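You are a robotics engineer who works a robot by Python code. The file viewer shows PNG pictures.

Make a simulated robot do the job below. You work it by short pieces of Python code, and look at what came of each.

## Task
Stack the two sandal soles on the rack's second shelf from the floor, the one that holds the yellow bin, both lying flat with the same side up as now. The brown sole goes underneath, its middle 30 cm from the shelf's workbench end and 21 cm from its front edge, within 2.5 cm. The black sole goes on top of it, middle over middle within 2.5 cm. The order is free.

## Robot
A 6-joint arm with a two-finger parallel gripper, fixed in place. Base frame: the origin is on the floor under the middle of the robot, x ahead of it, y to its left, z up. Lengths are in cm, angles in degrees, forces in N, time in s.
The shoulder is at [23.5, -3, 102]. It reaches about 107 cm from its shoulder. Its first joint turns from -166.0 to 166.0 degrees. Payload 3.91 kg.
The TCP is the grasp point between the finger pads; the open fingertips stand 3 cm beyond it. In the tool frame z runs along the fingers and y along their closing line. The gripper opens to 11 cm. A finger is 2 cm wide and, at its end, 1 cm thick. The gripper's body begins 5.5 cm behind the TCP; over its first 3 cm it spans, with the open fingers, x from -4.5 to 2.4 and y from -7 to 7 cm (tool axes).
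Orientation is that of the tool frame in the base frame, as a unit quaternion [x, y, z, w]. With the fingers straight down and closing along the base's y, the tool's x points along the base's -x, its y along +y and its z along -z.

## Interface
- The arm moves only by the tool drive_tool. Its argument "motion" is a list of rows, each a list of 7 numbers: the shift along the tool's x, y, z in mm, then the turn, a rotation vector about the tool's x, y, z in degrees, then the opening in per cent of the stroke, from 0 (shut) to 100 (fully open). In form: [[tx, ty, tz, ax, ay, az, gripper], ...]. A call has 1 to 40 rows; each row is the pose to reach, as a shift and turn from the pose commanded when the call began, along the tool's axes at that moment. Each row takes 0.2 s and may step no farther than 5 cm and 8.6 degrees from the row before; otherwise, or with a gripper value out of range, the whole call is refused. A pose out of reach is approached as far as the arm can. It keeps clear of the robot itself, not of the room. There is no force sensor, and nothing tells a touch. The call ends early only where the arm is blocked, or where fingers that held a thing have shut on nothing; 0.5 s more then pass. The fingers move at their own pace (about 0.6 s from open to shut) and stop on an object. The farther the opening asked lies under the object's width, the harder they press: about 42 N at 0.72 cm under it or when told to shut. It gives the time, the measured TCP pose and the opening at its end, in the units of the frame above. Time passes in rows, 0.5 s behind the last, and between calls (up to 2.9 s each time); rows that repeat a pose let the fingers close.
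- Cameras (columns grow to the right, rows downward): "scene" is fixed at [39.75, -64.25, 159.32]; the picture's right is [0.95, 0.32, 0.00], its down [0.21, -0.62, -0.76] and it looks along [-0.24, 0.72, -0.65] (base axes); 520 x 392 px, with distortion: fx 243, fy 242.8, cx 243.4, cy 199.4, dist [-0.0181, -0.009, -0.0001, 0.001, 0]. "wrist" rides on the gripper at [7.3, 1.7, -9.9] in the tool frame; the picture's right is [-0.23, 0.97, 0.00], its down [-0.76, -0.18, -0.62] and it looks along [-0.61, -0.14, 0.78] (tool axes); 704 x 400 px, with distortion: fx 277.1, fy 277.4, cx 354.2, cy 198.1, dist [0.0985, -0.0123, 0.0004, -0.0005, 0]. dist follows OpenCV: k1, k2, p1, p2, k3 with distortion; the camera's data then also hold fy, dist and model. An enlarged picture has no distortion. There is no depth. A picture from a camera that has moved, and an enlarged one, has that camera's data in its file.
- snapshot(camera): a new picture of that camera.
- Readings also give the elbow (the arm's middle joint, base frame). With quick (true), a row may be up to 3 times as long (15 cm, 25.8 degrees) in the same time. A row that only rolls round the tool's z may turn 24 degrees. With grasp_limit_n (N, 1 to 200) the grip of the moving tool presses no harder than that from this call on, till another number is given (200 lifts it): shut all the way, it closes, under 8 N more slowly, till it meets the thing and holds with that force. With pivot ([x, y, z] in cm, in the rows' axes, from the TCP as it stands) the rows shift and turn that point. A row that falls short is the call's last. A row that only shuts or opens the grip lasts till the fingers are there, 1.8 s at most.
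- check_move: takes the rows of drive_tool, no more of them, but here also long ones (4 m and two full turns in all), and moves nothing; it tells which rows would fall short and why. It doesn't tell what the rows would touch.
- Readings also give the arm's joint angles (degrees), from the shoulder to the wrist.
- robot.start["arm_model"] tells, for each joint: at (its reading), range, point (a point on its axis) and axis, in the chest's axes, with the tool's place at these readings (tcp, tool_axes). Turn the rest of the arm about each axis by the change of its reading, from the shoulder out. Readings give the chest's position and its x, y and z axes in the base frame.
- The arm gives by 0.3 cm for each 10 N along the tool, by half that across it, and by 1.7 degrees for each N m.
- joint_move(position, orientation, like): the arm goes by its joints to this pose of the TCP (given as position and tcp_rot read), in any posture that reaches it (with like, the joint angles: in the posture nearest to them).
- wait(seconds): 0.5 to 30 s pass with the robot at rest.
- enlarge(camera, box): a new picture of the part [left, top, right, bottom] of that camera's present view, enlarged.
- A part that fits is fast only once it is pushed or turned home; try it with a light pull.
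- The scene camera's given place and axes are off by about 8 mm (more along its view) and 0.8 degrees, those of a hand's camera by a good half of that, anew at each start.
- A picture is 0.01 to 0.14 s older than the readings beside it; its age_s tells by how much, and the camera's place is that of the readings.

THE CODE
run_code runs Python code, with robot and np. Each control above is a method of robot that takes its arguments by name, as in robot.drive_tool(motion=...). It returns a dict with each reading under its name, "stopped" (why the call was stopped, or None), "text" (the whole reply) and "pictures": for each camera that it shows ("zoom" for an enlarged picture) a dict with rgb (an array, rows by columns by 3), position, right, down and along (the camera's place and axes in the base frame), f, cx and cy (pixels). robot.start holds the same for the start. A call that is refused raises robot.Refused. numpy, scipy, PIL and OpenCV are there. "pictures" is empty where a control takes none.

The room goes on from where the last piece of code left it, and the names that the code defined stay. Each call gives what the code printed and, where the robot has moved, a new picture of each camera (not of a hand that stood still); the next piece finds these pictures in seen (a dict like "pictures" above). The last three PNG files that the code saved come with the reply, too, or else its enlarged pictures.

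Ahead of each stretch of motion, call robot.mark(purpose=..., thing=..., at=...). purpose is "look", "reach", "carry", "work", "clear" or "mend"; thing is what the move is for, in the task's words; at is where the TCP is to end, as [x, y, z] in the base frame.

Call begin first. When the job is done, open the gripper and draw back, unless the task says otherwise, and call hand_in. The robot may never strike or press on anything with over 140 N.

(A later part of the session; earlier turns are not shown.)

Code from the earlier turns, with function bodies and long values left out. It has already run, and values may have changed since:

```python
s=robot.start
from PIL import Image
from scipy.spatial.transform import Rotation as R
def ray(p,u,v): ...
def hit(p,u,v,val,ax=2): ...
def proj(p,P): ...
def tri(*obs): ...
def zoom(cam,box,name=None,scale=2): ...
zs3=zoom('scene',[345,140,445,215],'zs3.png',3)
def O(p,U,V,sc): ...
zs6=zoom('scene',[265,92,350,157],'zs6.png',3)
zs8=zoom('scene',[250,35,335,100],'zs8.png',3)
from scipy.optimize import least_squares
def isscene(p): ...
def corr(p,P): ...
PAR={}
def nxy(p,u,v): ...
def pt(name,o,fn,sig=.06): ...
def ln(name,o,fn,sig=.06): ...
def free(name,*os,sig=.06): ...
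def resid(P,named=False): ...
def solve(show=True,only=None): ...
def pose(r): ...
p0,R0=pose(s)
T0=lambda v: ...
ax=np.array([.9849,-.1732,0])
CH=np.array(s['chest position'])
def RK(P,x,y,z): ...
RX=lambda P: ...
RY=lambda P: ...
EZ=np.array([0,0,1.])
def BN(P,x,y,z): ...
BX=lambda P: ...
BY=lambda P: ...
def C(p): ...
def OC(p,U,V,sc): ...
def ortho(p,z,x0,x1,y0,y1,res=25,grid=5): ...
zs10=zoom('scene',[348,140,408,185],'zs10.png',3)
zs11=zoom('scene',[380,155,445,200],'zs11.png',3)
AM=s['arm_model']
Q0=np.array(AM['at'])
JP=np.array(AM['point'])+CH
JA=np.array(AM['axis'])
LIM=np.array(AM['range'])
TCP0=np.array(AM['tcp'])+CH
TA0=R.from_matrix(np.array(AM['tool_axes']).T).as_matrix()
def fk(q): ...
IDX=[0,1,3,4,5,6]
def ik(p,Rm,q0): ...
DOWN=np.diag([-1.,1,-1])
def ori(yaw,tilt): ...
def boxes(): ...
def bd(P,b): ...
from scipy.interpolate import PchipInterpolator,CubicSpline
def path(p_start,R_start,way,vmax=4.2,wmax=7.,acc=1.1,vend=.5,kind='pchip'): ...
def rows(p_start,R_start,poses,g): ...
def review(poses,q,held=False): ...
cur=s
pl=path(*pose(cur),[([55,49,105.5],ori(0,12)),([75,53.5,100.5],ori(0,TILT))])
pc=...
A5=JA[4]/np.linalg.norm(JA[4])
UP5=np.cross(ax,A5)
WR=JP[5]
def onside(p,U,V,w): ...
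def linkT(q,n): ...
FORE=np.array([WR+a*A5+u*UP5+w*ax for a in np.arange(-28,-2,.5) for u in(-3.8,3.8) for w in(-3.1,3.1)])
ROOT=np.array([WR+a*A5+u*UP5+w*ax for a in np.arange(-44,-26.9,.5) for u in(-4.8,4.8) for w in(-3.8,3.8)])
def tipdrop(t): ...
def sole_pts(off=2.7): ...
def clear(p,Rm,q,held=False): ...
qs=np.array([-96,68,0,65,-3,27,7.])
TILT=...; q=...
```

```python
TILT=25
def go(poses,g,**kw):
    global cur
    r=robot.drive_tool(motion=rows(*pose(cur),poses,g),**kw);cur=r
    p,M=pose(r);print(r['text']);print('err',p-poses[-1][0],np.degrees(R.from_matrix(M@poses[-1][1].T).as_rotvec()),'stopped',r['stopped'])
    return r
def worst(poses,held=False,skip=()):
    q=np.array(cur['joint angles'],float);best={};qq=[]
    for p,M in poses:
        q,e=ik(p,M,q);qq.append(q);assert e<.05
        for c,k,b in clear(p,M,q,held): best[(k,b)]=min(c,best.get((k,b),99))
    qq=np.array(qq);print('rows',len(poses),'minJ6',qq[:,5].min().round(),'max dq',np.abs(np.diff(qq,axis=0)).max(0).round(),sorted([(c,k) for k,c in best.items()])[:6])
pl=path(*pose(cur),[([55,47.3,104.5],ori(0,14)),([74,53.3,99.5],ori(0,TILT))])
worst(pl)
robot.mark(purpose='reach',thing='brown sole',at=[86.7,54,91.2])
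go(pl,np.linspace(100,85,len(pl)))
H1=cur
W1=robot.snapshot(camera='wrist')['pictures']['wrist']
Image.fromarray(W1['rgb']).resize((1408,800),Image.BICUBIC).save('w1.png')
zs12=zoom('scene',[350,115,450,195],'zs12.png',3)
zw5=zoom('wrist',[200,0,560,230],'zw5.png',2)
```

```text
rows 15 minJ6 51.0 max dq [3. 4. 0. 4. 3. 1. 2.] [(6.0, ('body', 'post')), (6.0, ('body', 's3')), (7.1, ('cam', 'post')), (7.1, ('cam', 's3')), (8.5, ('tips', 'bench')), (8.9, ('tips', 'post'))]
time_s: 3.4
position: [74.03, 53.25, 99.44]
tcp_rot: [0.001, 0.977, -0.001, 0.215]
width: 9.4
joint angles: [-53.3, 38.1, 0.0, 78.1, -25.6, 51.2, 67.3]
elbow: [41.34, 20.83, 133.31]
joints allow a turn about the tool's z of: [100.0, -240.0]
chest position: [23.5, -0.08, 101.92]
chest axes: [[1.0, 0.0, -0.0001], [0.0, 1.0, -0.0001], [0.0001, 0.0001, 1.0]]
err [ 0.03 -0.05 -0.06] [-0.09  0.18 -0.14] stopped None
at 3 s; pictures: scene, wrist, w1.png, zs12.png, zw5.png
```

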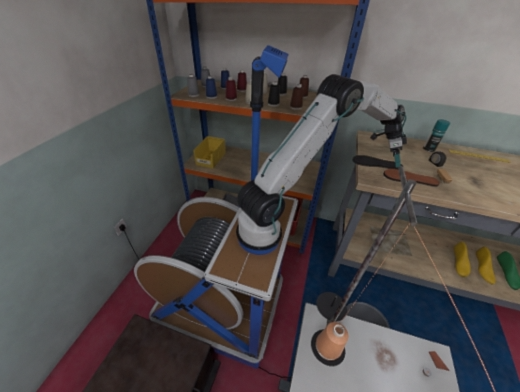

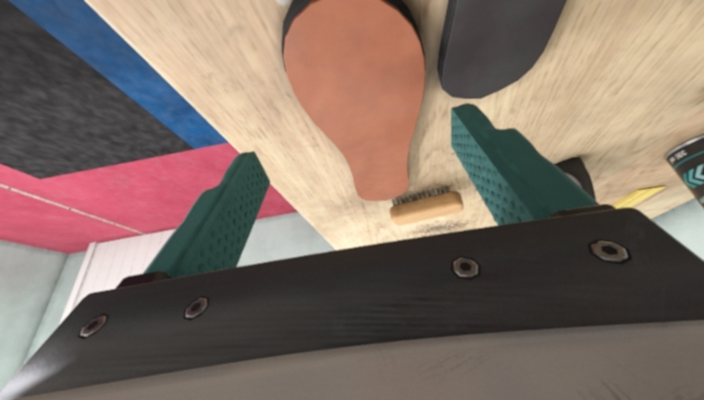

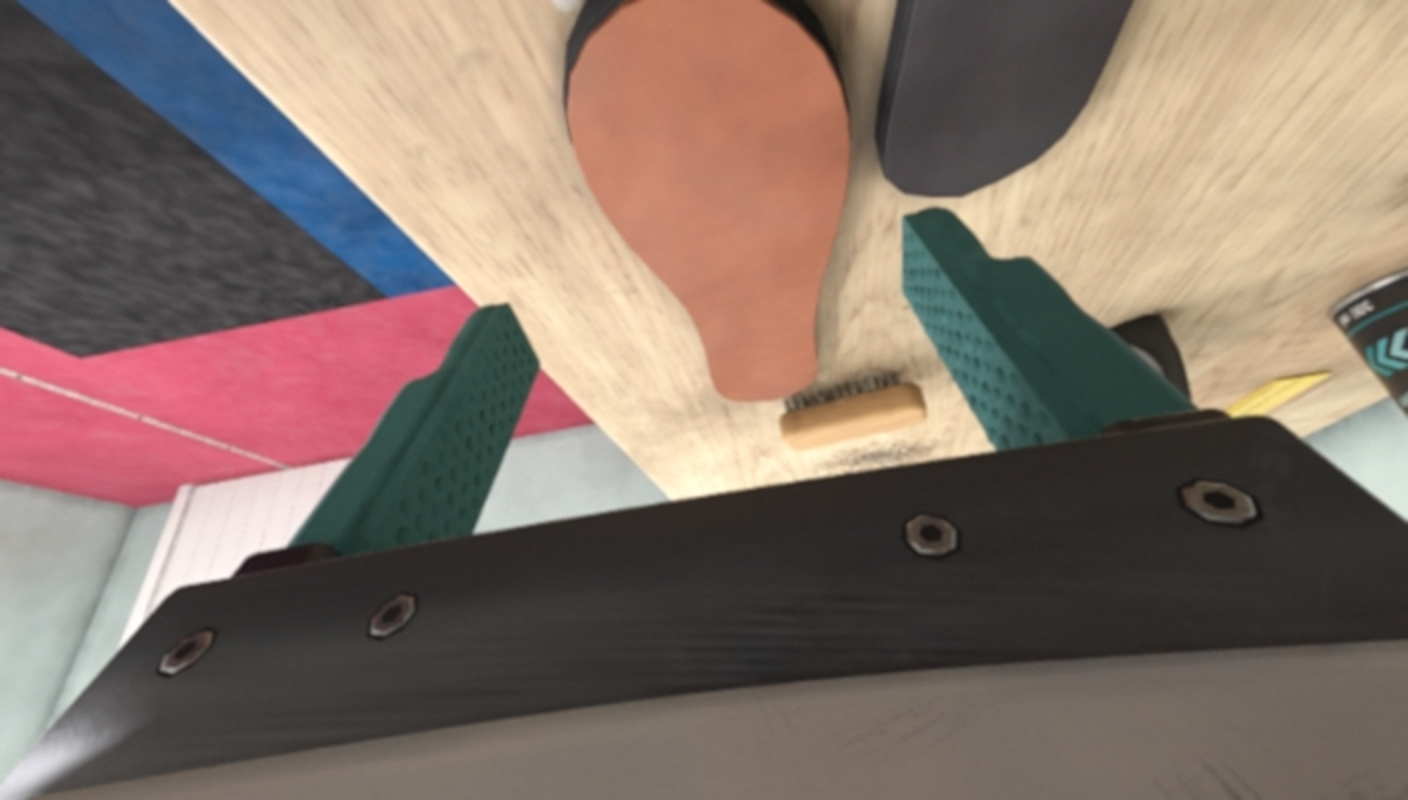

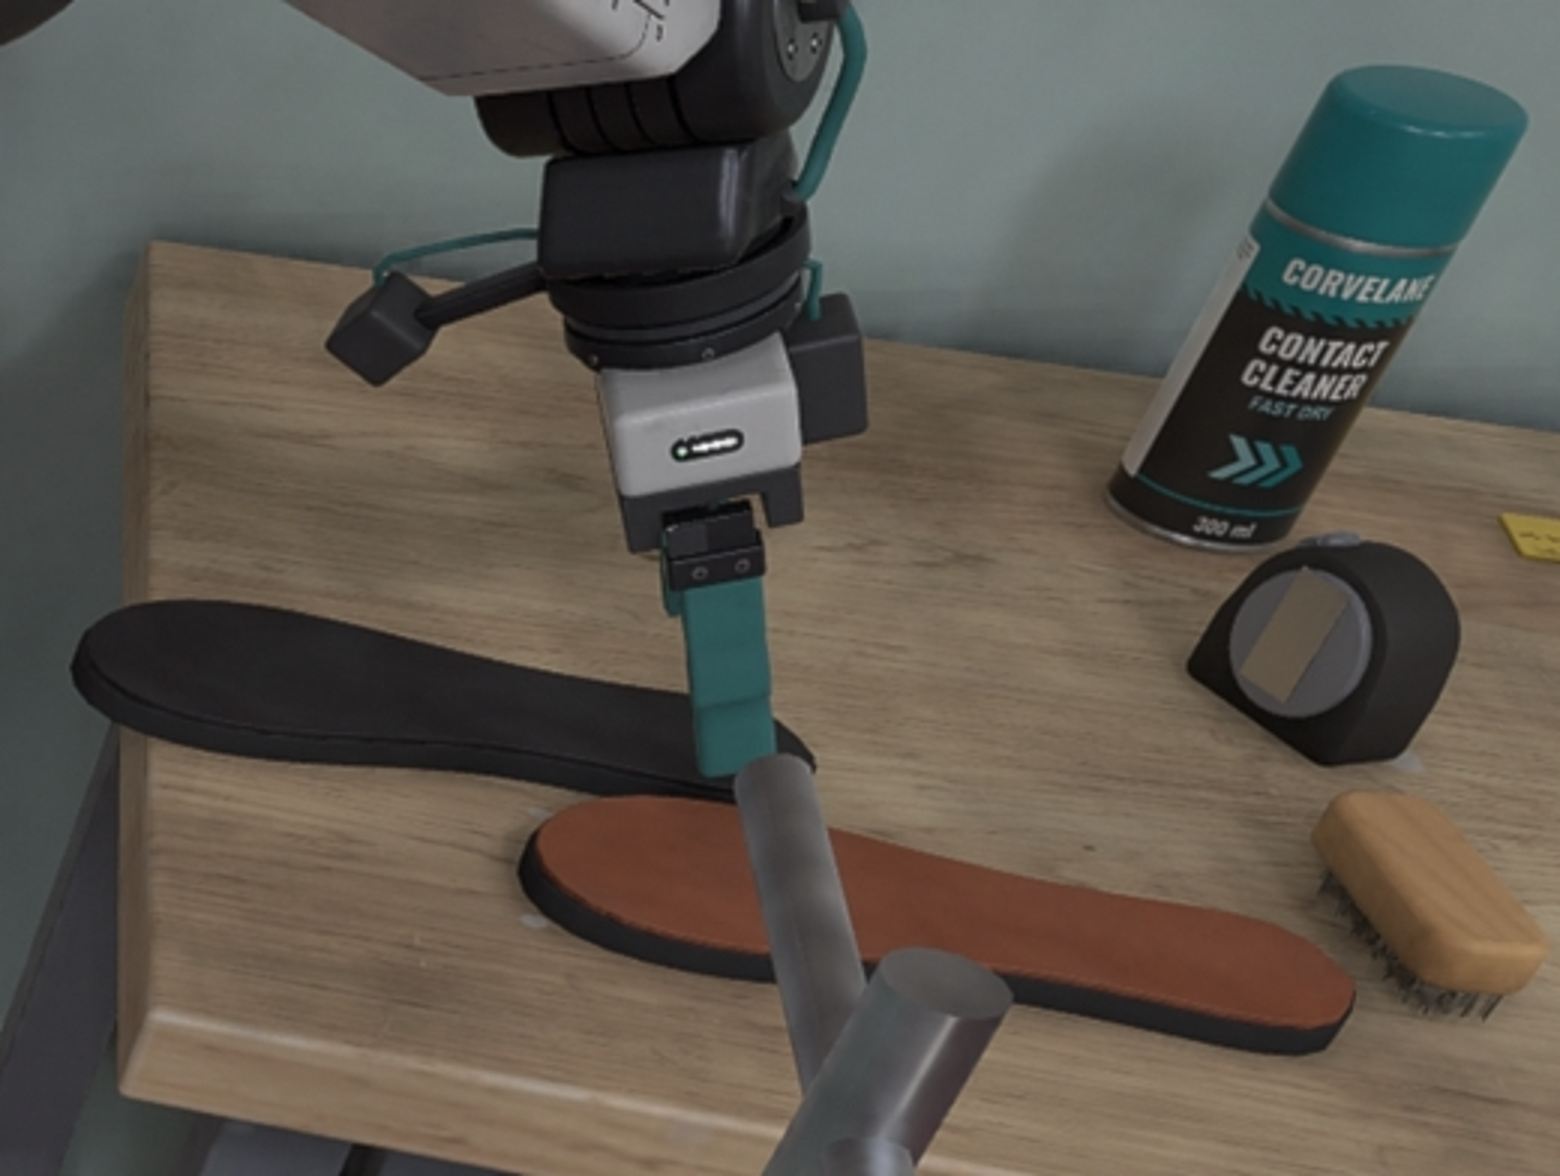

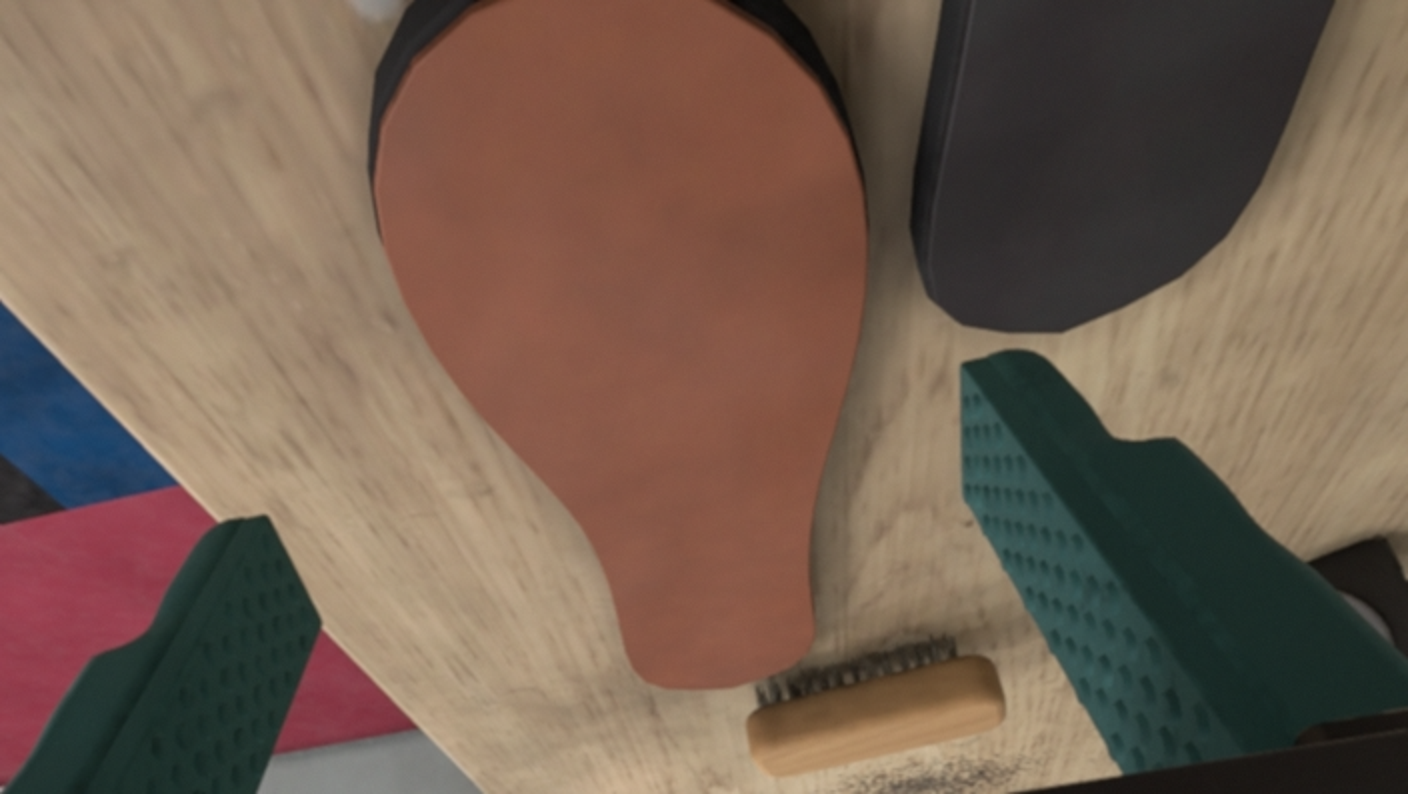

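```python
zs13=zoom('scene',[170,35,350,235],'zs13.png',3)
zs14=zoom('scene',[225,40,310,105],'zs14.png',3)
zs15=zoom('scene',[180,125,330,235],'zs15.png',3)
```

```text
at 3 s; pictures: zs13.png, zs14.png, zs15.png
```

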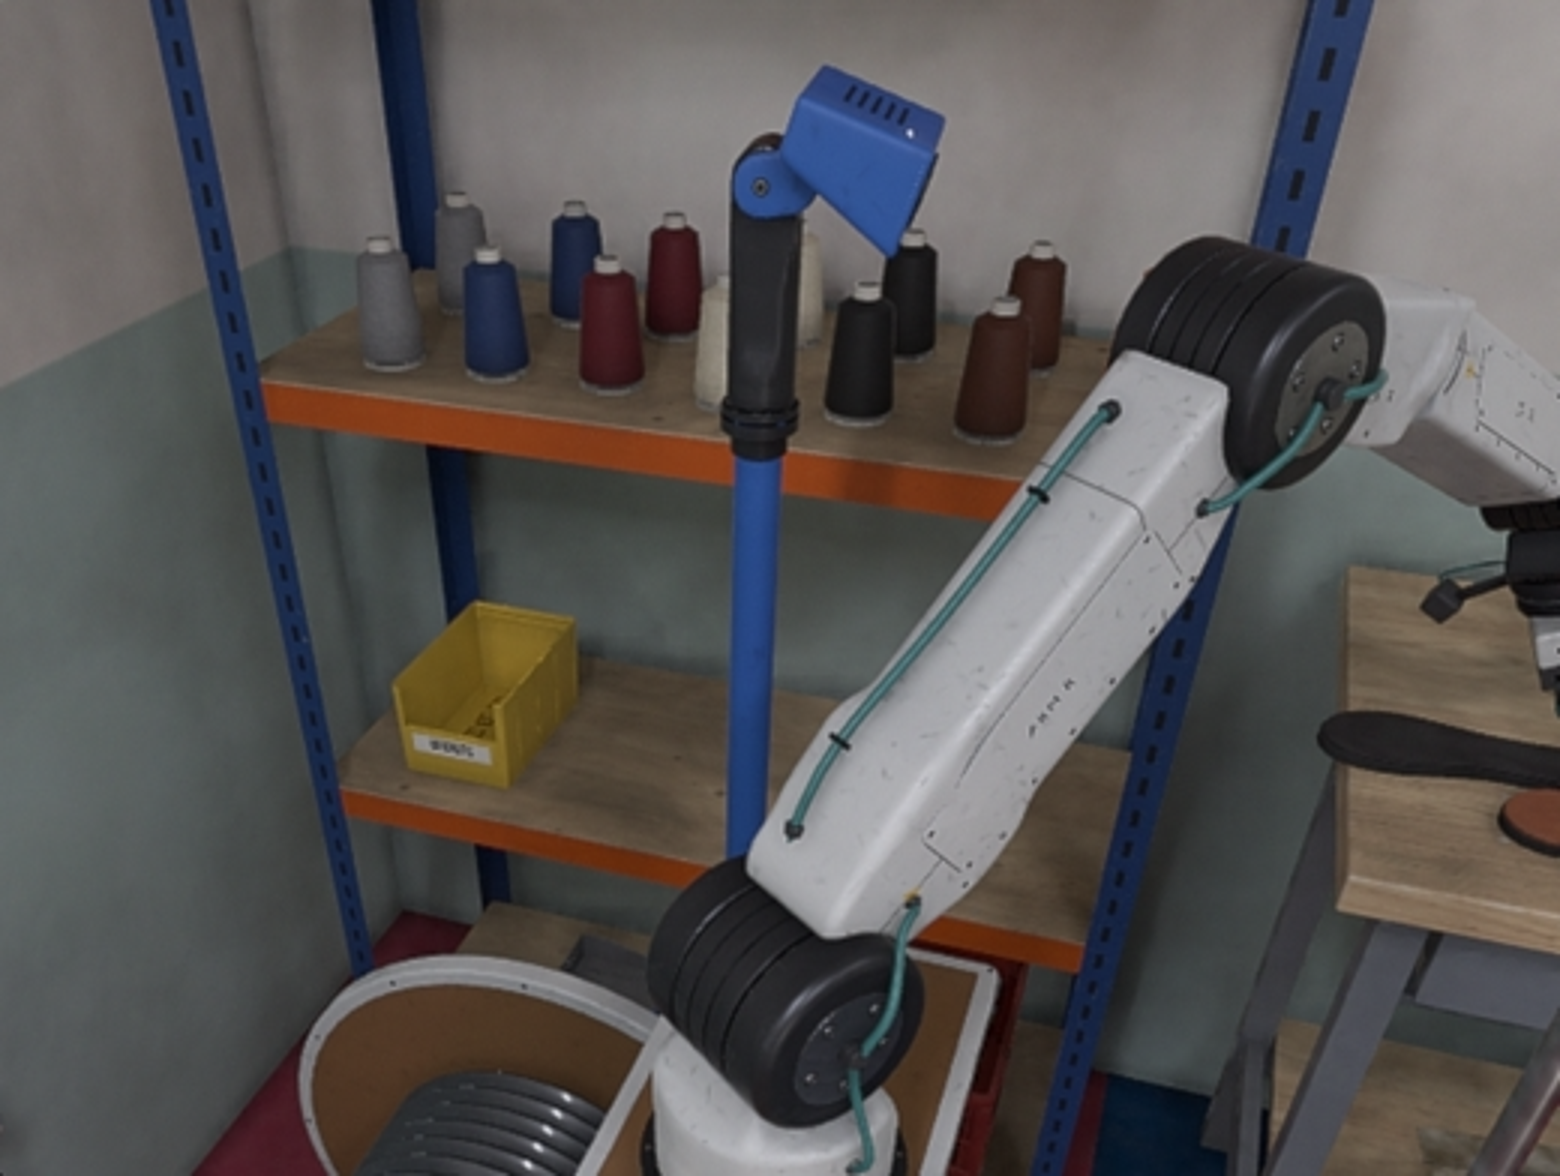

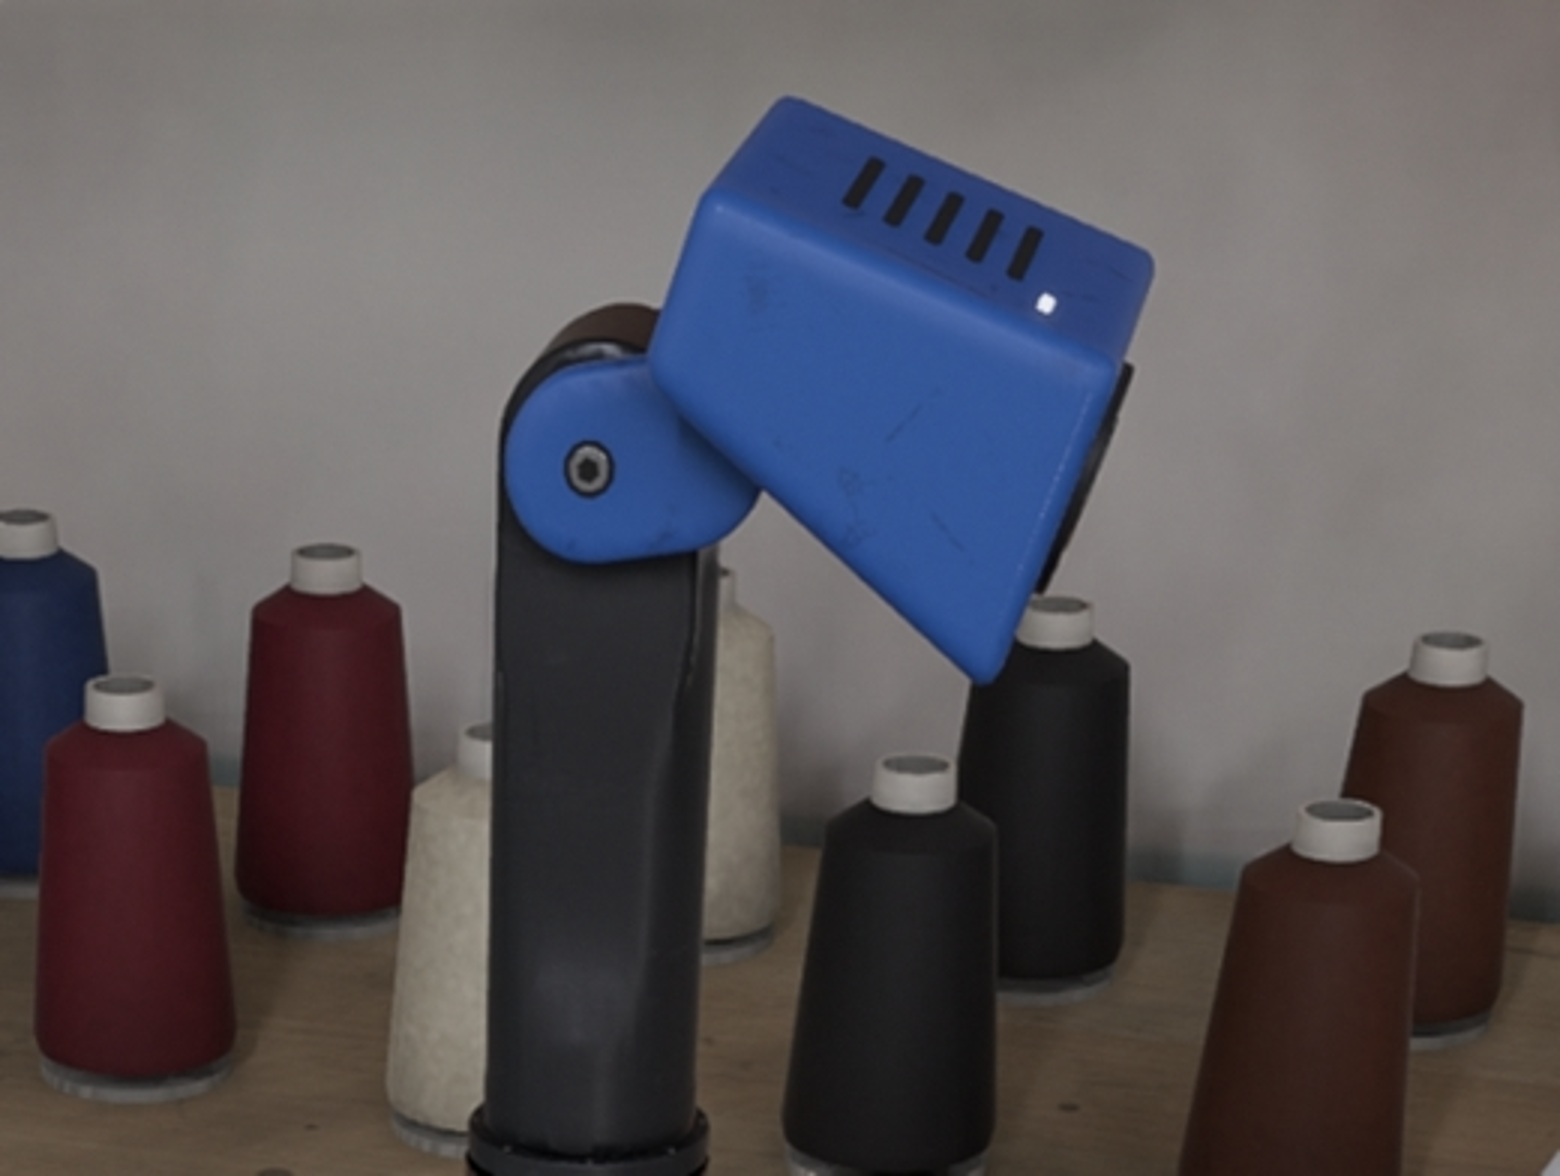

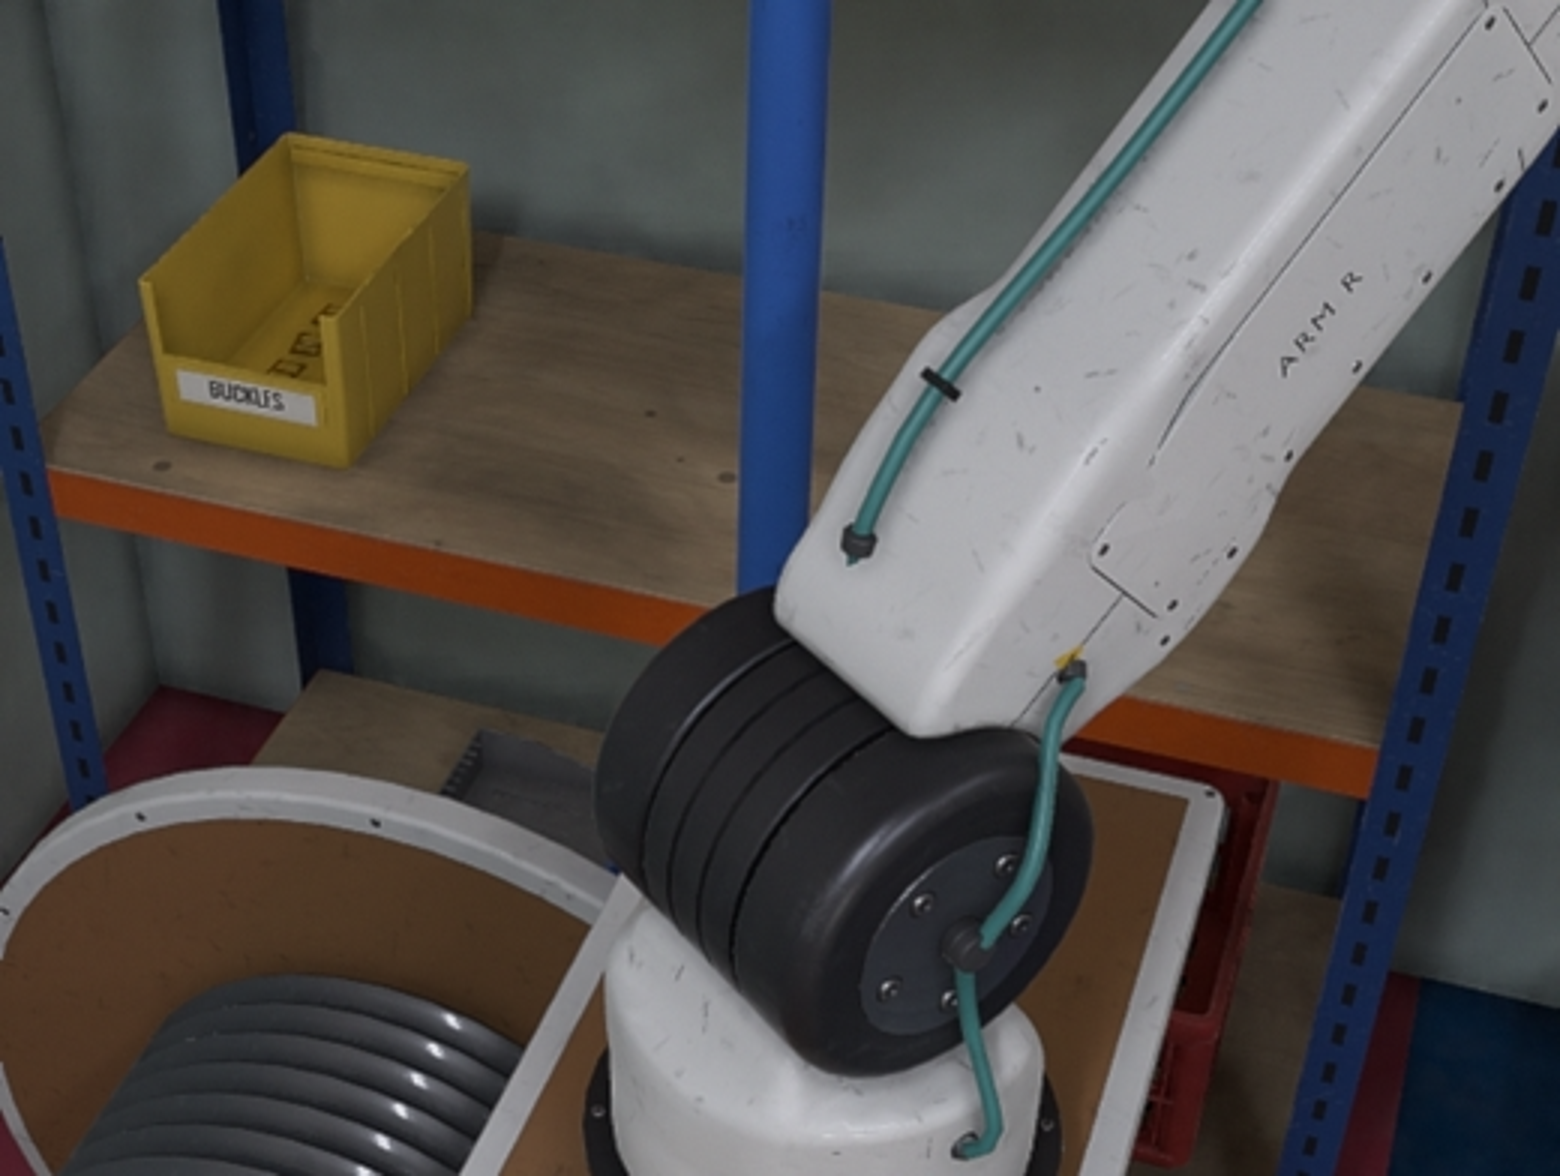

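```python
for y in(10,14,18,22,26):
    print(y,[hit(*OC(zs13,U,V,3),y,1) for U,V in[(727,850),(765,820),(734,460),(780,460),(798,415),(760,187),(892,255),(943,120)]])
print('stand rim',[hit(*OC(zs15,U,V,3),PAR['_screwz']) for U,V in[(622,875),(462,1170),(1210,793),(1062,756)]])
def chk(poses,g=60):
    return robot.check_move(motion=rows(*pose(cur),poses,g))['text']
def tcp_for(center,yaw,z,tilt=25,off=2.7):
    a=np.radians(yaw);d=off-3*np.sin(np.radians(tilt))+.5
    return np.array([center[0]+d*np.cos(a),center[1]+d*np.sin(a),z]),ori(yaw,tilt)
pre=[(np.array([45,45,96.]),ori(60,15)),(np.array([28,55,78.]),ori(88,15)),(np.array([28,80,65.]),ori(90,25))]
print(chk(pre+[tcp_for((x,81.1),95,64) for x in range(26,0,-2)]))
```

```text
10 [array([ 15.56,  10.  , 101.36]), array([ 18.19,  10.  , 104.51]), array([ 15.47,  10.  , 128.63]), array([ 18.16,  10.  , 128.98]), array([ 19.06,  10.  , 131.57]), array([ 16.52,  10.  , 142.49]), array([ 23.47,  10.  , 139.96]), array([ 25.31,  10.  , 145.9 ])]
14 [array([14.31, 14.  , 98.25]), array([ 17.08,  14.  , 101.57]), array([ 14.21,  14.  , 126.98]), array([ 17.04,  14.  , 127.35]), array([ 17.99,  14.  , 130.08]), array([ 15.32,  14.  , 141.58]), array([ 22.63,  14.  , 138.91]), array([ 24.58,  14.  , 145.17])]
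18 [array([13.05, 18.  , 95.15]), array([15.96, 18.  , 98.63]), array([ 12.95,  18.  , 125.33]), array([ 15.92,  18.  , 125.72]), array([ 16.93,  18.  , 128.58]), array([ 14.11,  18.  , 140.67]), array([ 21.8 ,  18.  , 137.87]), array([ 23.84,  18.  , 144.45])]
22 [array([11.8 , 22.  , 92.04]), array([14.85, 22.  , 95.69]), array([ 11.69,  22.  , 123.68]), array([ 14.81,  22.  , 124.08]), array([ 15.86,  22.  , 127.09]), array([ 12.91,  22.  , 139.76]), array([ 20.97,  22.  , 136.82]), array([ 23.11,  22.  , 143.72])]
26 [array([10.54, 26.  , 88.94]), array([13.73, 26.  , 92.76]), array([ 10.43,  26.  , 122.03]), array([ 13.69,  26.  , 122.45]), array([ 14.79,  26.  , 125.6 ]), array([ 11.7 ,  26.  , 138.85]), array([ 20.13,  26.  , 135.77]), array([ 22.37,  26.  , 142.99])]
stand rim [array([10.11, 11.14, 82.9 ]), array([10.  , -6.83, 82.9 ]), array([33.74, 25.26, 82.9 ]), array([26.74, 25.58, 82.9 ])]
would fall short: row 2, 3, 4, 5, 6, 7, 8, 9, 10, 11, 12, 13, 14, 15, 16 (row 2: the arm would meet the robot's body; short by 12.9 cm and 13.0 degrees; no clear posture reaches the last pose from here)
at 3 s; pictures: scene, wrist
```

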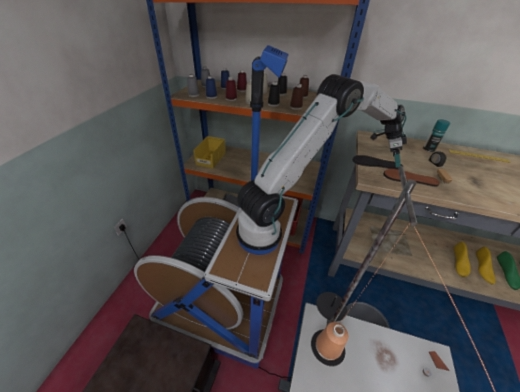

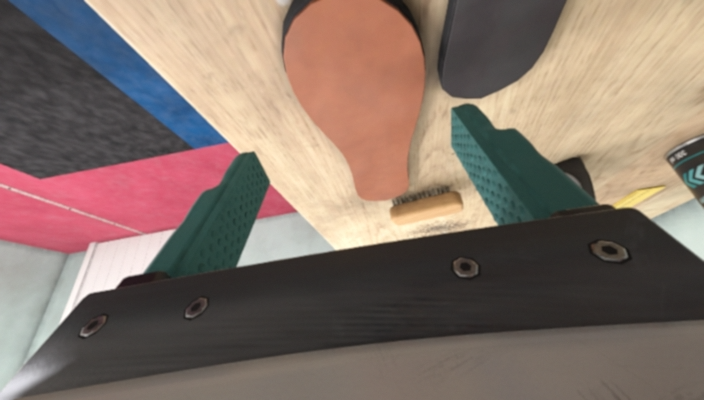

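```python
import re
def firstbad(poses):
    t=chk(poses);m=re.search(r'row (\d+)',t)
    return (int(m.group(1))-1 if 'short' in t else None),t
for j2,j4 in[(10,115),(20,115),(30,110),(40,105),(50,95),(55,90),(60,85),(70,65),(78,50)]:
    j1s=[-60,-70]+list(np.arange(-75,-112,-1.))
    ps=[fk(np.array([a,j2,0,j4,0,30,10.]))[:2] for a in j1s]
    i,t=firstbad(ps)
    print(j2,j4,None if i is None else j1s[i],t[t.find('('):][:90])
```

```text
10 115 -80.0 (row 8: the arm would meet the robot's body; short by 0.8 cm and 1.0 degrees; no clear pos
20 115 -78.0 (row 6: the arm would meet the robot's body; short by 1.3 cm and 1.0 degrees; no clear pos
30 110 -78.0 (row 6: the arm would meet the robot's body; short by 1.2 cm and 1.0 degrees; no clear pos
40 105 -85.0 (row 13: the arm would meet the robot's body; short by 0.8 cm and 1.0 degrees; no clear po
50 95 -98.0 (row 26: the arm would meet the robot's body; short by 1.2 cm and 1.0 degrees; no clear po
55 90 -98.0 (row 26: the arm would meet the robot's body; short by 1.2 cm and 1.0 degrees; no clear po
60 85 -98.0 (row 26: the arm would meet the robot's body; short by 1.2 cm and 1.0 degrees; no clear po
70 65 -98.0 (row 26: the arm would meet the robot's body; short by 1.4 cm and 1.0 degrees; no clear po
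78 50 -98.0 (row 26: the arm would meet the robot's body; short by 1.5 cm and 1.0 degrees; no clear po
at 3 s; pictures: scene, wrist
```

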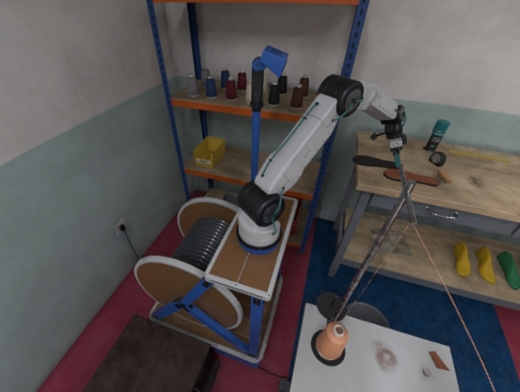

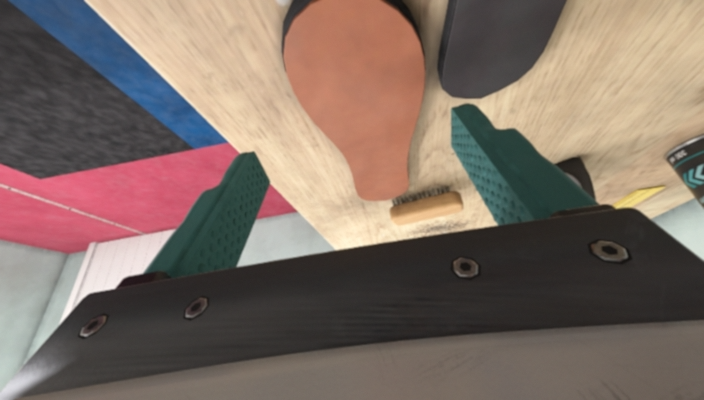

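```python
p1,R1=pose(H1);T1=lambda v:p1+R1@np.array(v,float)
print('tip pred',(proj(C(zs12),[T1([1,-5.6,3]),T1([-1,-5.6,3]),T1([1,4.7,3])])+.5)*3-.5)
print('knot',tri(OC(zs11,995,471,3),OC(zw5,968,523,2)))
print('bench front',[hit(*OC(W1,U,V,2),PAR['zb']) for U,V in[(171,2),(472,304),(672,496)]])
print('tape corner',tri(OC(zs11,1155,188,3),OC(zw5,1384,537,2)))
print('black heel tip',tri(OC(zs10,1433,693,3),OC(zw5,1062,332,2)))
print('brown heel tip',tri(OC(zs11,1422,695,3),OC(zw5,735,687,2)))
zt=PAR['zb']+1.35
a=ortho(zs3,zt,68,102,44,70,res=40);b=ortho(zw5,zt,68,102,44,70,res=40)
Image.fromarray(b).save('o2.png');Image.fromarray(((a*.65+b*.5).clip(0,255)).astype(np.uint8)).save('o3.png')
for j2,j4 in[(25,125),(33,122),(36,122),(39,120),(42,118),(45,116),(48,112)]:
    j1s=[-60,-70]+list(np.arange(-75,-100,-1.))
    i,t=firstbad([fk(np.array([a,j2,0,j4,0,30,10.]))[:2] for a in j1s] if 0 else [fk(np.array([a,j2,0,j4,-70,22,100.]))[:2] for a in j1s])
    print(j2,j4,None if i is None else j1s[i],t[t.find('('):][:70])
```

```text
tip pred [[701.45 774.57]
 [774.87 763.11]
 [668.35 616.48]]
knot (array([91.53, 62.06, 88.  ]), [0.08304278566494878, 0.08304278566493878])
bench front [array([71.09, 41.06, 87.83]), array([84.21, 40.83, 87.83]), array([118.91,  41.54,  87.83])]
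tape corner (array([97.35, 76.55, 87.99]), [0.1530989606004981, 0.15309896060050282])
black heel tip (array([82.47, 62.82, 89.13]), [0.18590333470434225, 0.1859033347043335])
brown heel tip (array([97.51, 53.95, 89.19]), [0.16374753976603196, 0.16374753976602488])
25 125 -78.0 (row 6: the arm would meet the robot's body; short by 1.2 cm and 1.0 d
33 122 -80.0 (row 8: the arm would meet the robot's body; short by 0.7 cm and 1.0 d
36 122 -82.0 (row 10: the arm would meet the robot's body; short by 0.6 cm and 1.0 
39 120 -84.0 (row 12: the arm would meet the robot's body; short by 0.5 cm and 0.0 
42 118 -96.0 (row 24: the arm would meet the robot's body; short by 0.4 cm and 0.0 
45 116 -97.0 (row 25: the arm would meet the robot's body; short by 1.2 cm and 1.0 
48 112 -98.0 (row 26: the arm would meet the robot's body; short by 1.0 cm and 1.0
at 3 s; pictures: scene, wrist, o2.png, o3.png
```

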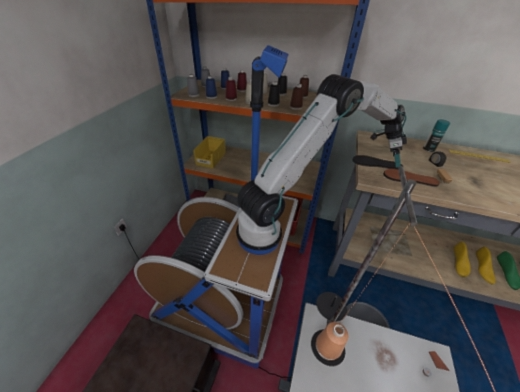

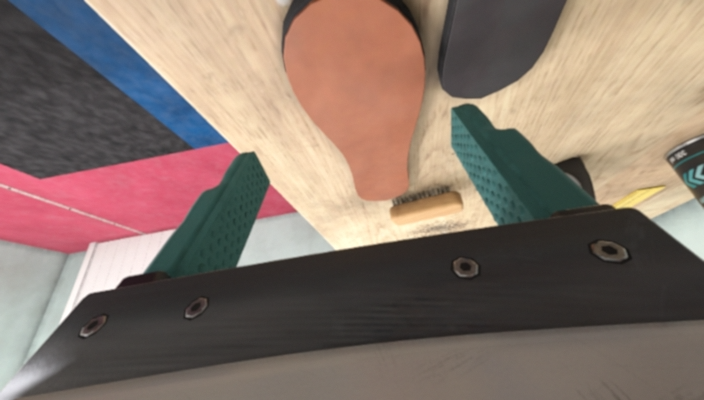

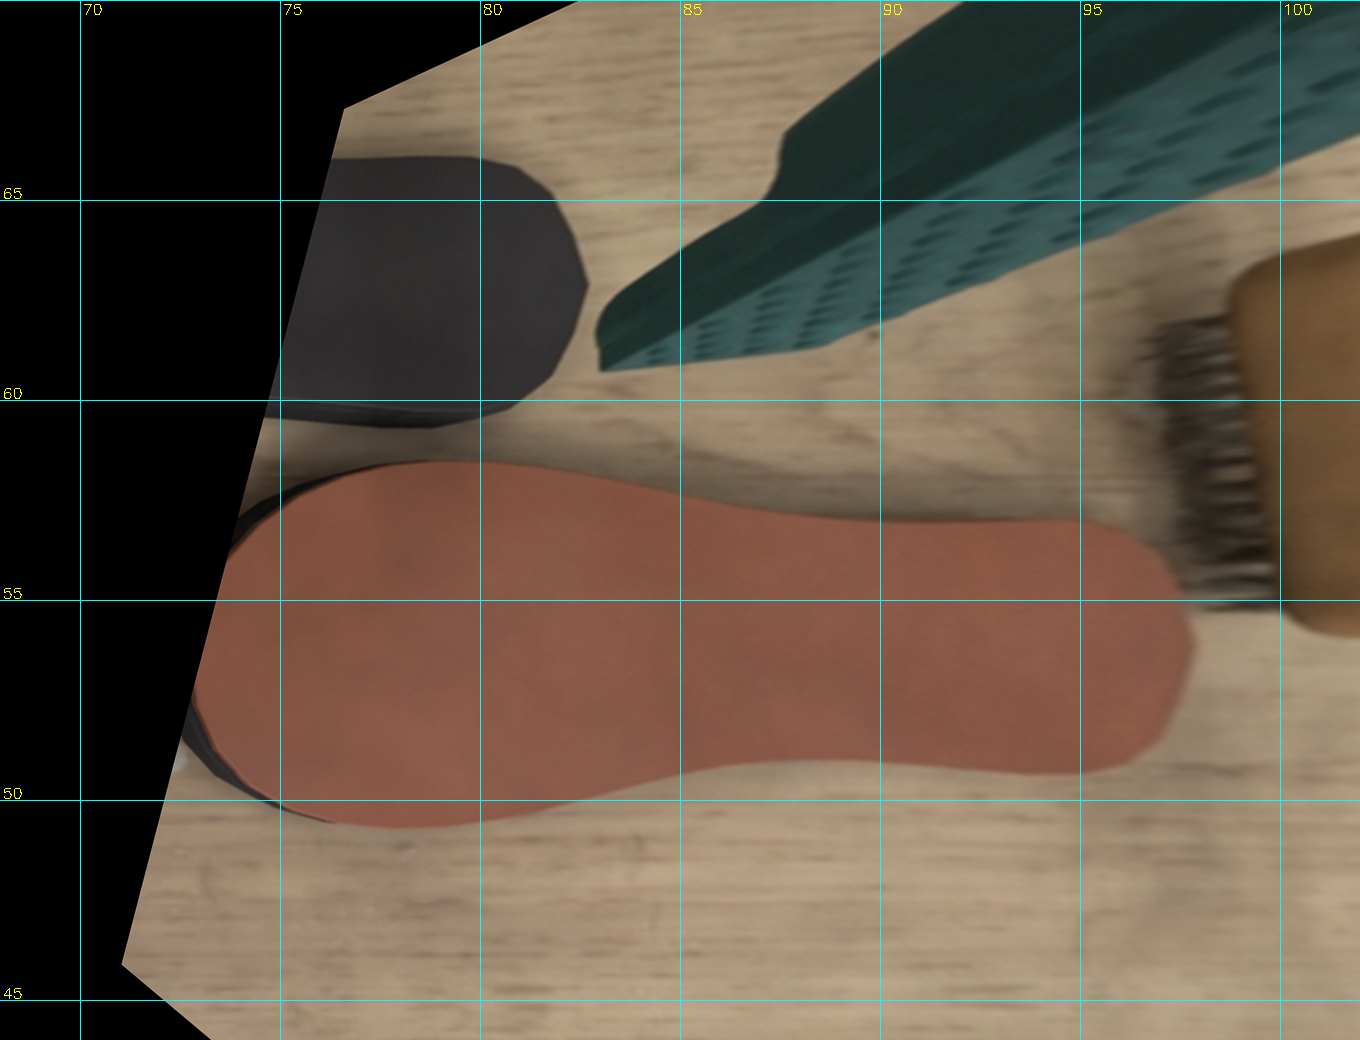

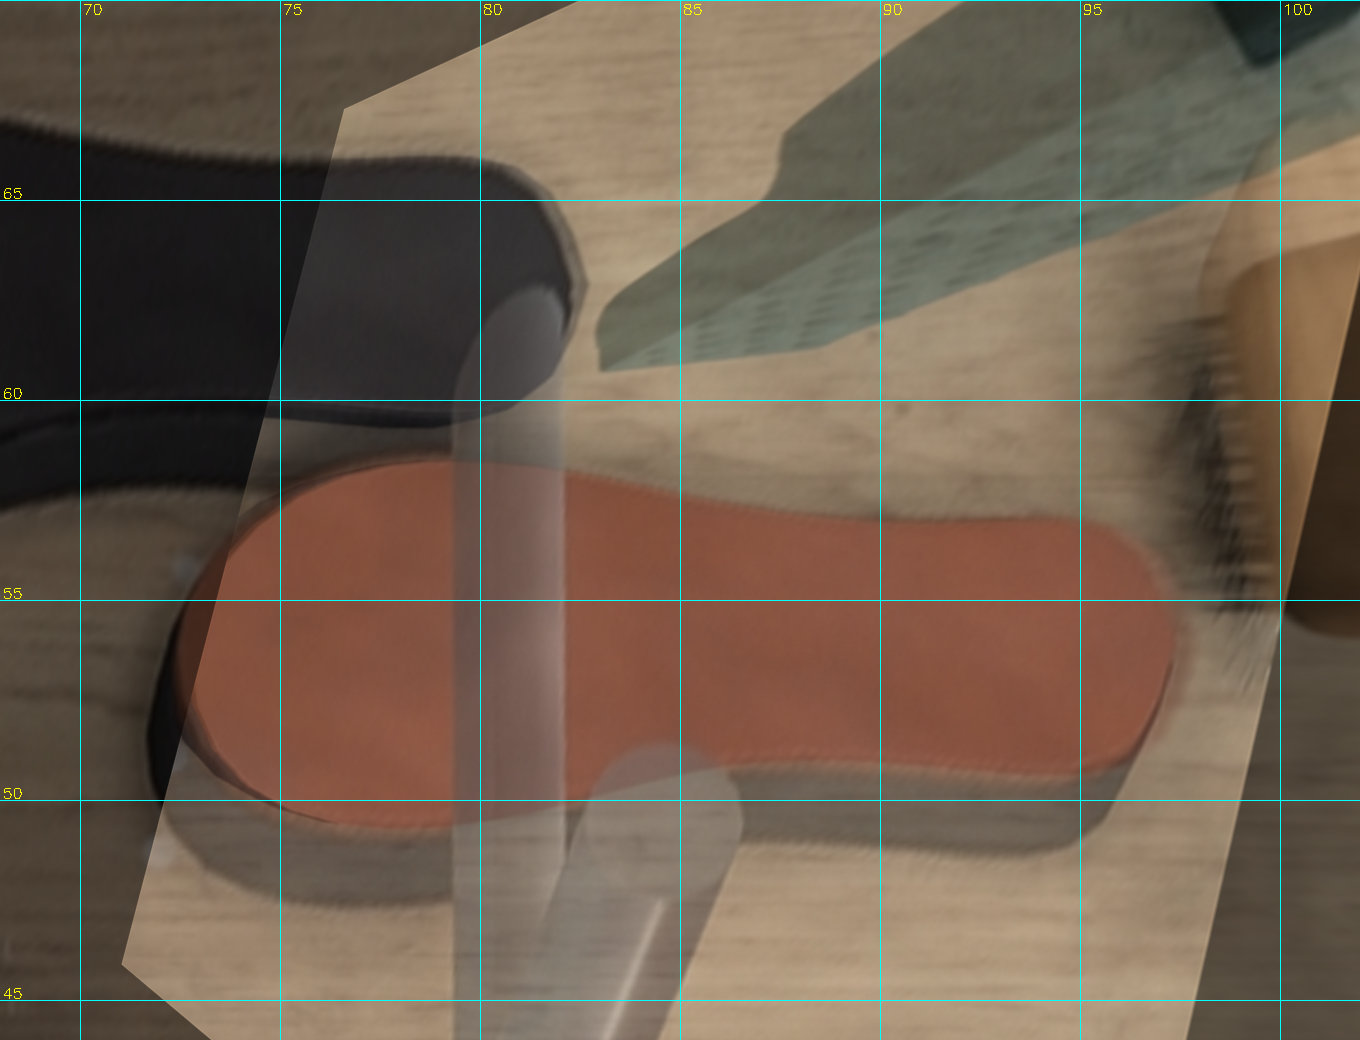

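```python
from scipy.interpolate import BSpline
SH=np.array([23.49,-3.09,101.93])
def oris(yaw,tilt): return (R.from_euler('z',np.asarray(yaw)[:,None],degrees=True)*R.from_euler('y',-np.asarray(tilt)[:,None],degrees=True)).as_matrix()@DOWN
def armgeo(P,M):
    W=P-20.5*M[:,:,2];d=W-SH;az=np.arctan2(d[:,1],d[:,0]);r=np.hypot(d[:,0],d[:,1]);D=np.linalg.norm(d,axis=1)
    h=np.arccos(np.clip(D/86.39,0,1));la=np.arctan2(r,d[:,2]);a1=la-h;a5=la+h+np.radians(5.52)
    er=np.stack([np.cos(az),np.sin(az),0*az],1)
    E=SH+43.19*(er*np.sin(a1)[:,None]+EZ*np.cos(a1)[:,None]);A=er*np.sin(a5)[:,None]+EZ*np.cos(a5)[:,None]
    lat=np.cross(er,EZ);up=np.cross(lat,A);z=M[:,:,2]
    return dict(W=W,E=E,A=A,j1=-np.degrees(az),j2=np.degrees(a1)-5.49,j6=np.degrees(np.arccos((A*z).sum(1))),j5=np.degrees(np.arctan2(-(z*lat).sum(1),-(z*up).sum(1))),up=up,lat=lat)
def sdb(X,b):
    q=np.maximum(np.array(b[0])-X,X-np.array(b[1]));return np.linalg.norm(np.maximum(q,0),axis=-1)+np.minimum(q.max(-1),0)
def solepts(off=3.4):
    o=np.array([(-12.5,0),(-11.9,2),(-11,3.2),(-9,4.4),(-6,4.8),(-3,4.4),(0,3.7),(4,3.2),(7,3.3),(10,3.3),(11.7,2.4),(12.5,0)])
    return np.array([[x-off+.9,sg*y,-3.29] for x,y in o for sg in(1,-1)])@ori(0,25)
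HANDP=np.array([[x,y,z] for x in(-4.5,2.4) for y in(-8,0,8) for z in(-5.5,-10)]+[[x,y,3] for x in(-1,1) for y in(-6.5,0,6.5)]+[[x,y,z] for x,z in((9,-9.3),(10,-11.5),(8.5,-13.8)) for y in(0,3.5)]+[[5*np.cos(a),5*np.sin(a),z] for a in np.arange(8)*np.pi/4 for z in(-14,-20.5,-24)])
BOX=dict(post=([41,59.8,0],[45,63.8,200]),s3=([-55,59.9,105.4],[45,102,125]),s2=([-55,60,55.4],[45,102,59.7]),bench=([60,41,0],[200,102,88]),stand=([-40,-33,0],[35.5,27.2,83.2]))
def measures(V,held,extra={}):
    P=V[:,:3];M=oris(V[:,3],V[:,4]);g=armgeo(P,M)
    pts=np.r_[HANDP,solepts()] if held else HANDP
    X=P[:,None]+np.einsum('nij,kj->nki',M,pts)
    a=np.arange(-44,0,1.);F=g['W'][:,None]+a[None,:,None]*g['A'][:,None]
    j5=np.radians(g['j5']);rad=np.where(a[None]<-27,5.,(3.8*np.abs(np.cos(j5))+2.6*np.abs(np.sin(j5))).clip(3.8)[:,None])
    out={k:np.minimum(sdb(X,b).min(1),(sdb(F,b)-rad).min(1)) for k,b in {**BOX,**extra}.items()}
    out['mast']=g['j1']-np.interp(g['j2'],[0,31,34,38,42,47,52],[-77,-77,-78.5,-81,-83.5,-94,-97])
    out.update({k:g[k] for k in('j1','j2','j5','j6')});return out
def plan(V0,held,marg,extra={},nfix=(1,1),n=70):
    V0=np.array(V0,float);m=len(V0);kn=np.r_[[0]*3,np.linspace(0,1,m-2),[1]*3];B=BSpline(kn,np.eye(m),3)(np.linspace(0,1,n));w=np.array([1,1,1,.3,.5])
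    def full(x): return np.r_[V0[:nfix[0]],x.reshape(-1,5),V0[m-nfix[1]:]]
    def f(x):
        V=B@full(x);o=measures(V,held,extra);r=[(np.diff(V,axis=0)*w).ravel()*.5,(np.diff(V,2,axis=0)*w).ravel()*3,(V[:,4]-25)*.05,np.diff(o['j5'])*.12]
        for k,fn in marg.items(): r.append(3*np.maximum(0,(fn(V) if callable(fn) else fn)-o[k]))
        return np.concatenate(r)
    r=least_squares(f,V0[nfix[0]:m-nfix[1]].ravel(),max_nfev=120)
    return B@full(r.x)
def table(V,held,extra={},step=3):
    o=measures(V,held,extra);print(list(o))
    for i in list(range(0,len(V)-1,step))+[len(V)-1]: print(i,np.round(V[i],1),np.array([o[k][i] for k in o]).round(1))
TGT=np.array([14.6,81.1]);YAW=100.
ey=np.array([np.cos(np.radians(YAW)),np.sin(np.radians(YAW))])
G1=np.array([87.5,53.97,91.29]);E1=np.r_[TGT+2.5*ey,59.7+3.29]
V0=[[*G1,0,25],[87.3,53.9,95,0,25],[80,51,98,2,25],[62,45,98,15,25],[46,43,94,30,25],[40,44,80,45,25],[33,50,70,65,25],[24,62,68,85,25],[17,75,66.5,97,25],[E1[0]+.3,E1[1]-1.5,65.8,YAW,25],[*E1[:2],64.3,YAW,25],[*E1,YAW,25]]
EX={'black':([57,58,87],[82.7,68,89.3])}
MG=dict(post=6,stand=5,s3=lambda V:np.interp(V[:,1],[60,75],[5,3.2]),s2=lambda V:np.interp(V[:,1],[62,78,82.5,83.5],[4,2,1,-1]),bench=lambda V:np.interp(V[:,0],[80,87.4],[4.5,-1]),mast=lambda V:np.interp(V[:,1],[60,80],[3.5,1.5]),j6=13)
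VB=plan(V0,True,MG,EX,nfix=(2,2));table(VB,True,EX)
print(chk([(v[:3],ori(*v[3:])) for v in VB[::2]]+[(E1,ori(YAW,25))]))
```

```text
['post', 's3', 's2', 'bench', 'stand', 'black', 'mast', 'j1', 'j2', 'j5', 'j6']
0 [87.5 54.  91.3  0.  25. ] [ 23.8  23.9  39.9   0.   40.1  -0.8  51.1 -45.9  56.4 -22.6  52.1]
3 [85.4 53.5 94.7  1.5 25.2] [ 23.   23.1  41.2   3.4  42.2   2.1  49.9 -46.7  51.3 -22.6  51.8]
6 [80.5 52.5 96.7  5.2 25.5] [ 20.9  21.   40.2   5.3  39.3   4.3  37.8 -48.6  43.4 -23.7  47.4]
9 [74.4 51.3 97.9 10.1 26. ] [ 16.7  16.9  38.8   6.3  33.7   5.4  27.9 -51.5  35.5 -25.5  42.3]
12 [67.8 49.9 98.5 15.4 26.5] [ 13.2  13.3  37.8   7.   28.1   6.3  22.1 -54.9  28.4 -27.7  37.7]
15 [61.3 48.6 98.5 20.8 27. ] [  9.4   9.5  37.1   7.1  22.7   6.8  18.  -59.   22.3 -30.3  33.7]
18 [55.  47.4 97.7 26.  27.3] [  7.6   8.2  36.3   6.6  17.9   6.9  13.5 -63.5  17.8 -33.7  30.2]
21 [49.7 46.4 95.7 30.4 27. ] [  6.    6.7  33.8   4.9  13.8   5.9   9.1 -67.9  15.8 -37.8  26.7]
24 [46.2 45.9 92.  33.3 25.7] [  6.3   7.9  30.3   4.8  10.2   6.7   6.1 -70.9  17.5 -42.6  22.9]
27 [44.3 45.8 86.6 34.4 23.3] [  6.3  10.8  24.8   6.8   8.3   8.9   4.7 -72.3  22.8 -48.5  18.9]
30 [42.8 45.9 80.8 34.  20.5] [  6.   13.9  18.9   8.4   8.4  13.7   3.6 -73.4  29.8 -55.6  15.7]
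33 [40.4 46.1 75.7 32.5 18.1] [  6.2  14.3  13.8  10.9   8.7  18.5   4.  -75.8  36.1 -62.6  13.9]
36 [37.1 46.4 71.9 31.2 16.4] [  6.9  15.5  10.3  14.3   9.3  21.9   3.5 -79.4  41.  -67.6  13.1]
39 [33.6 47.3 69.5 32.  15.6] [  6.1  15.2   7.9  17.8  10.1  24.8   5.  -83.4  44.4 -69.3  13. ]
42 [30.4 49.1 68.5 35.6 15.7] [  6.1  14.1   5.7  21.2  11.2  26.3   5.2 -87.1  46.2 -67.8  13.2]
45 [27.7 51.9 68.4 41.4 16.3] [  6.5  12.4   4.1  24.3  13.1  26.6   4.2 -90.1  47.5 -63.3  13.7]
48 [25.6 55.8 68.4 48.4 17.1] [  7.9   9.9   4.   26.7  16.2  26.5   3.5 -92.   49.5 -55.8  14.2]
51 [23.9 60.6 68.1 56.3 18.2] [  9.2   7.2   4.   28.1  20.   27.    3.9 -93.1  52.4 -47.2  14.7]
54 [22.2 65.4 67.6 65.1 19.7] [ 10.5   5.1   3.7  29.5  24.   28.5   3.2 -93.8  56.  -40.   14.6]
57 [20.4 69.8 66.6 74.6 21.9] [ 13.4   3.8   3.1  31.3  26.5  30.3   2.5 -94.5  60.  -33.   13.5]
60 [18.5 74.  65.6 83.9 24. ] [ 15.6   3.1   2.4  33.4  27.5  32.7   2.1 -94.9  64.4 -20.3  13. ]
63 [16.5 78.3 64.8 92.  25. ] [ 18.3   3.    1.8  35.3  27.2  35.2   1.7 -95.3  69.5  -5.   16. ]
66 [14.8 82.  64.1 97.8 25.1] [ 19.    2.7   1.1  36.4  26.3  36.1   1.4 -95.6  75.    2.5  21.8]
69 [ 14.2  83.6  63.  100.   25. ] [ 19.    3.4   0.   36.8  24.7  35.8   1.3 -95.7  78.9   4.3  24.9]
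every row is in reach
at 3 s; pictures: scene, wrist
```

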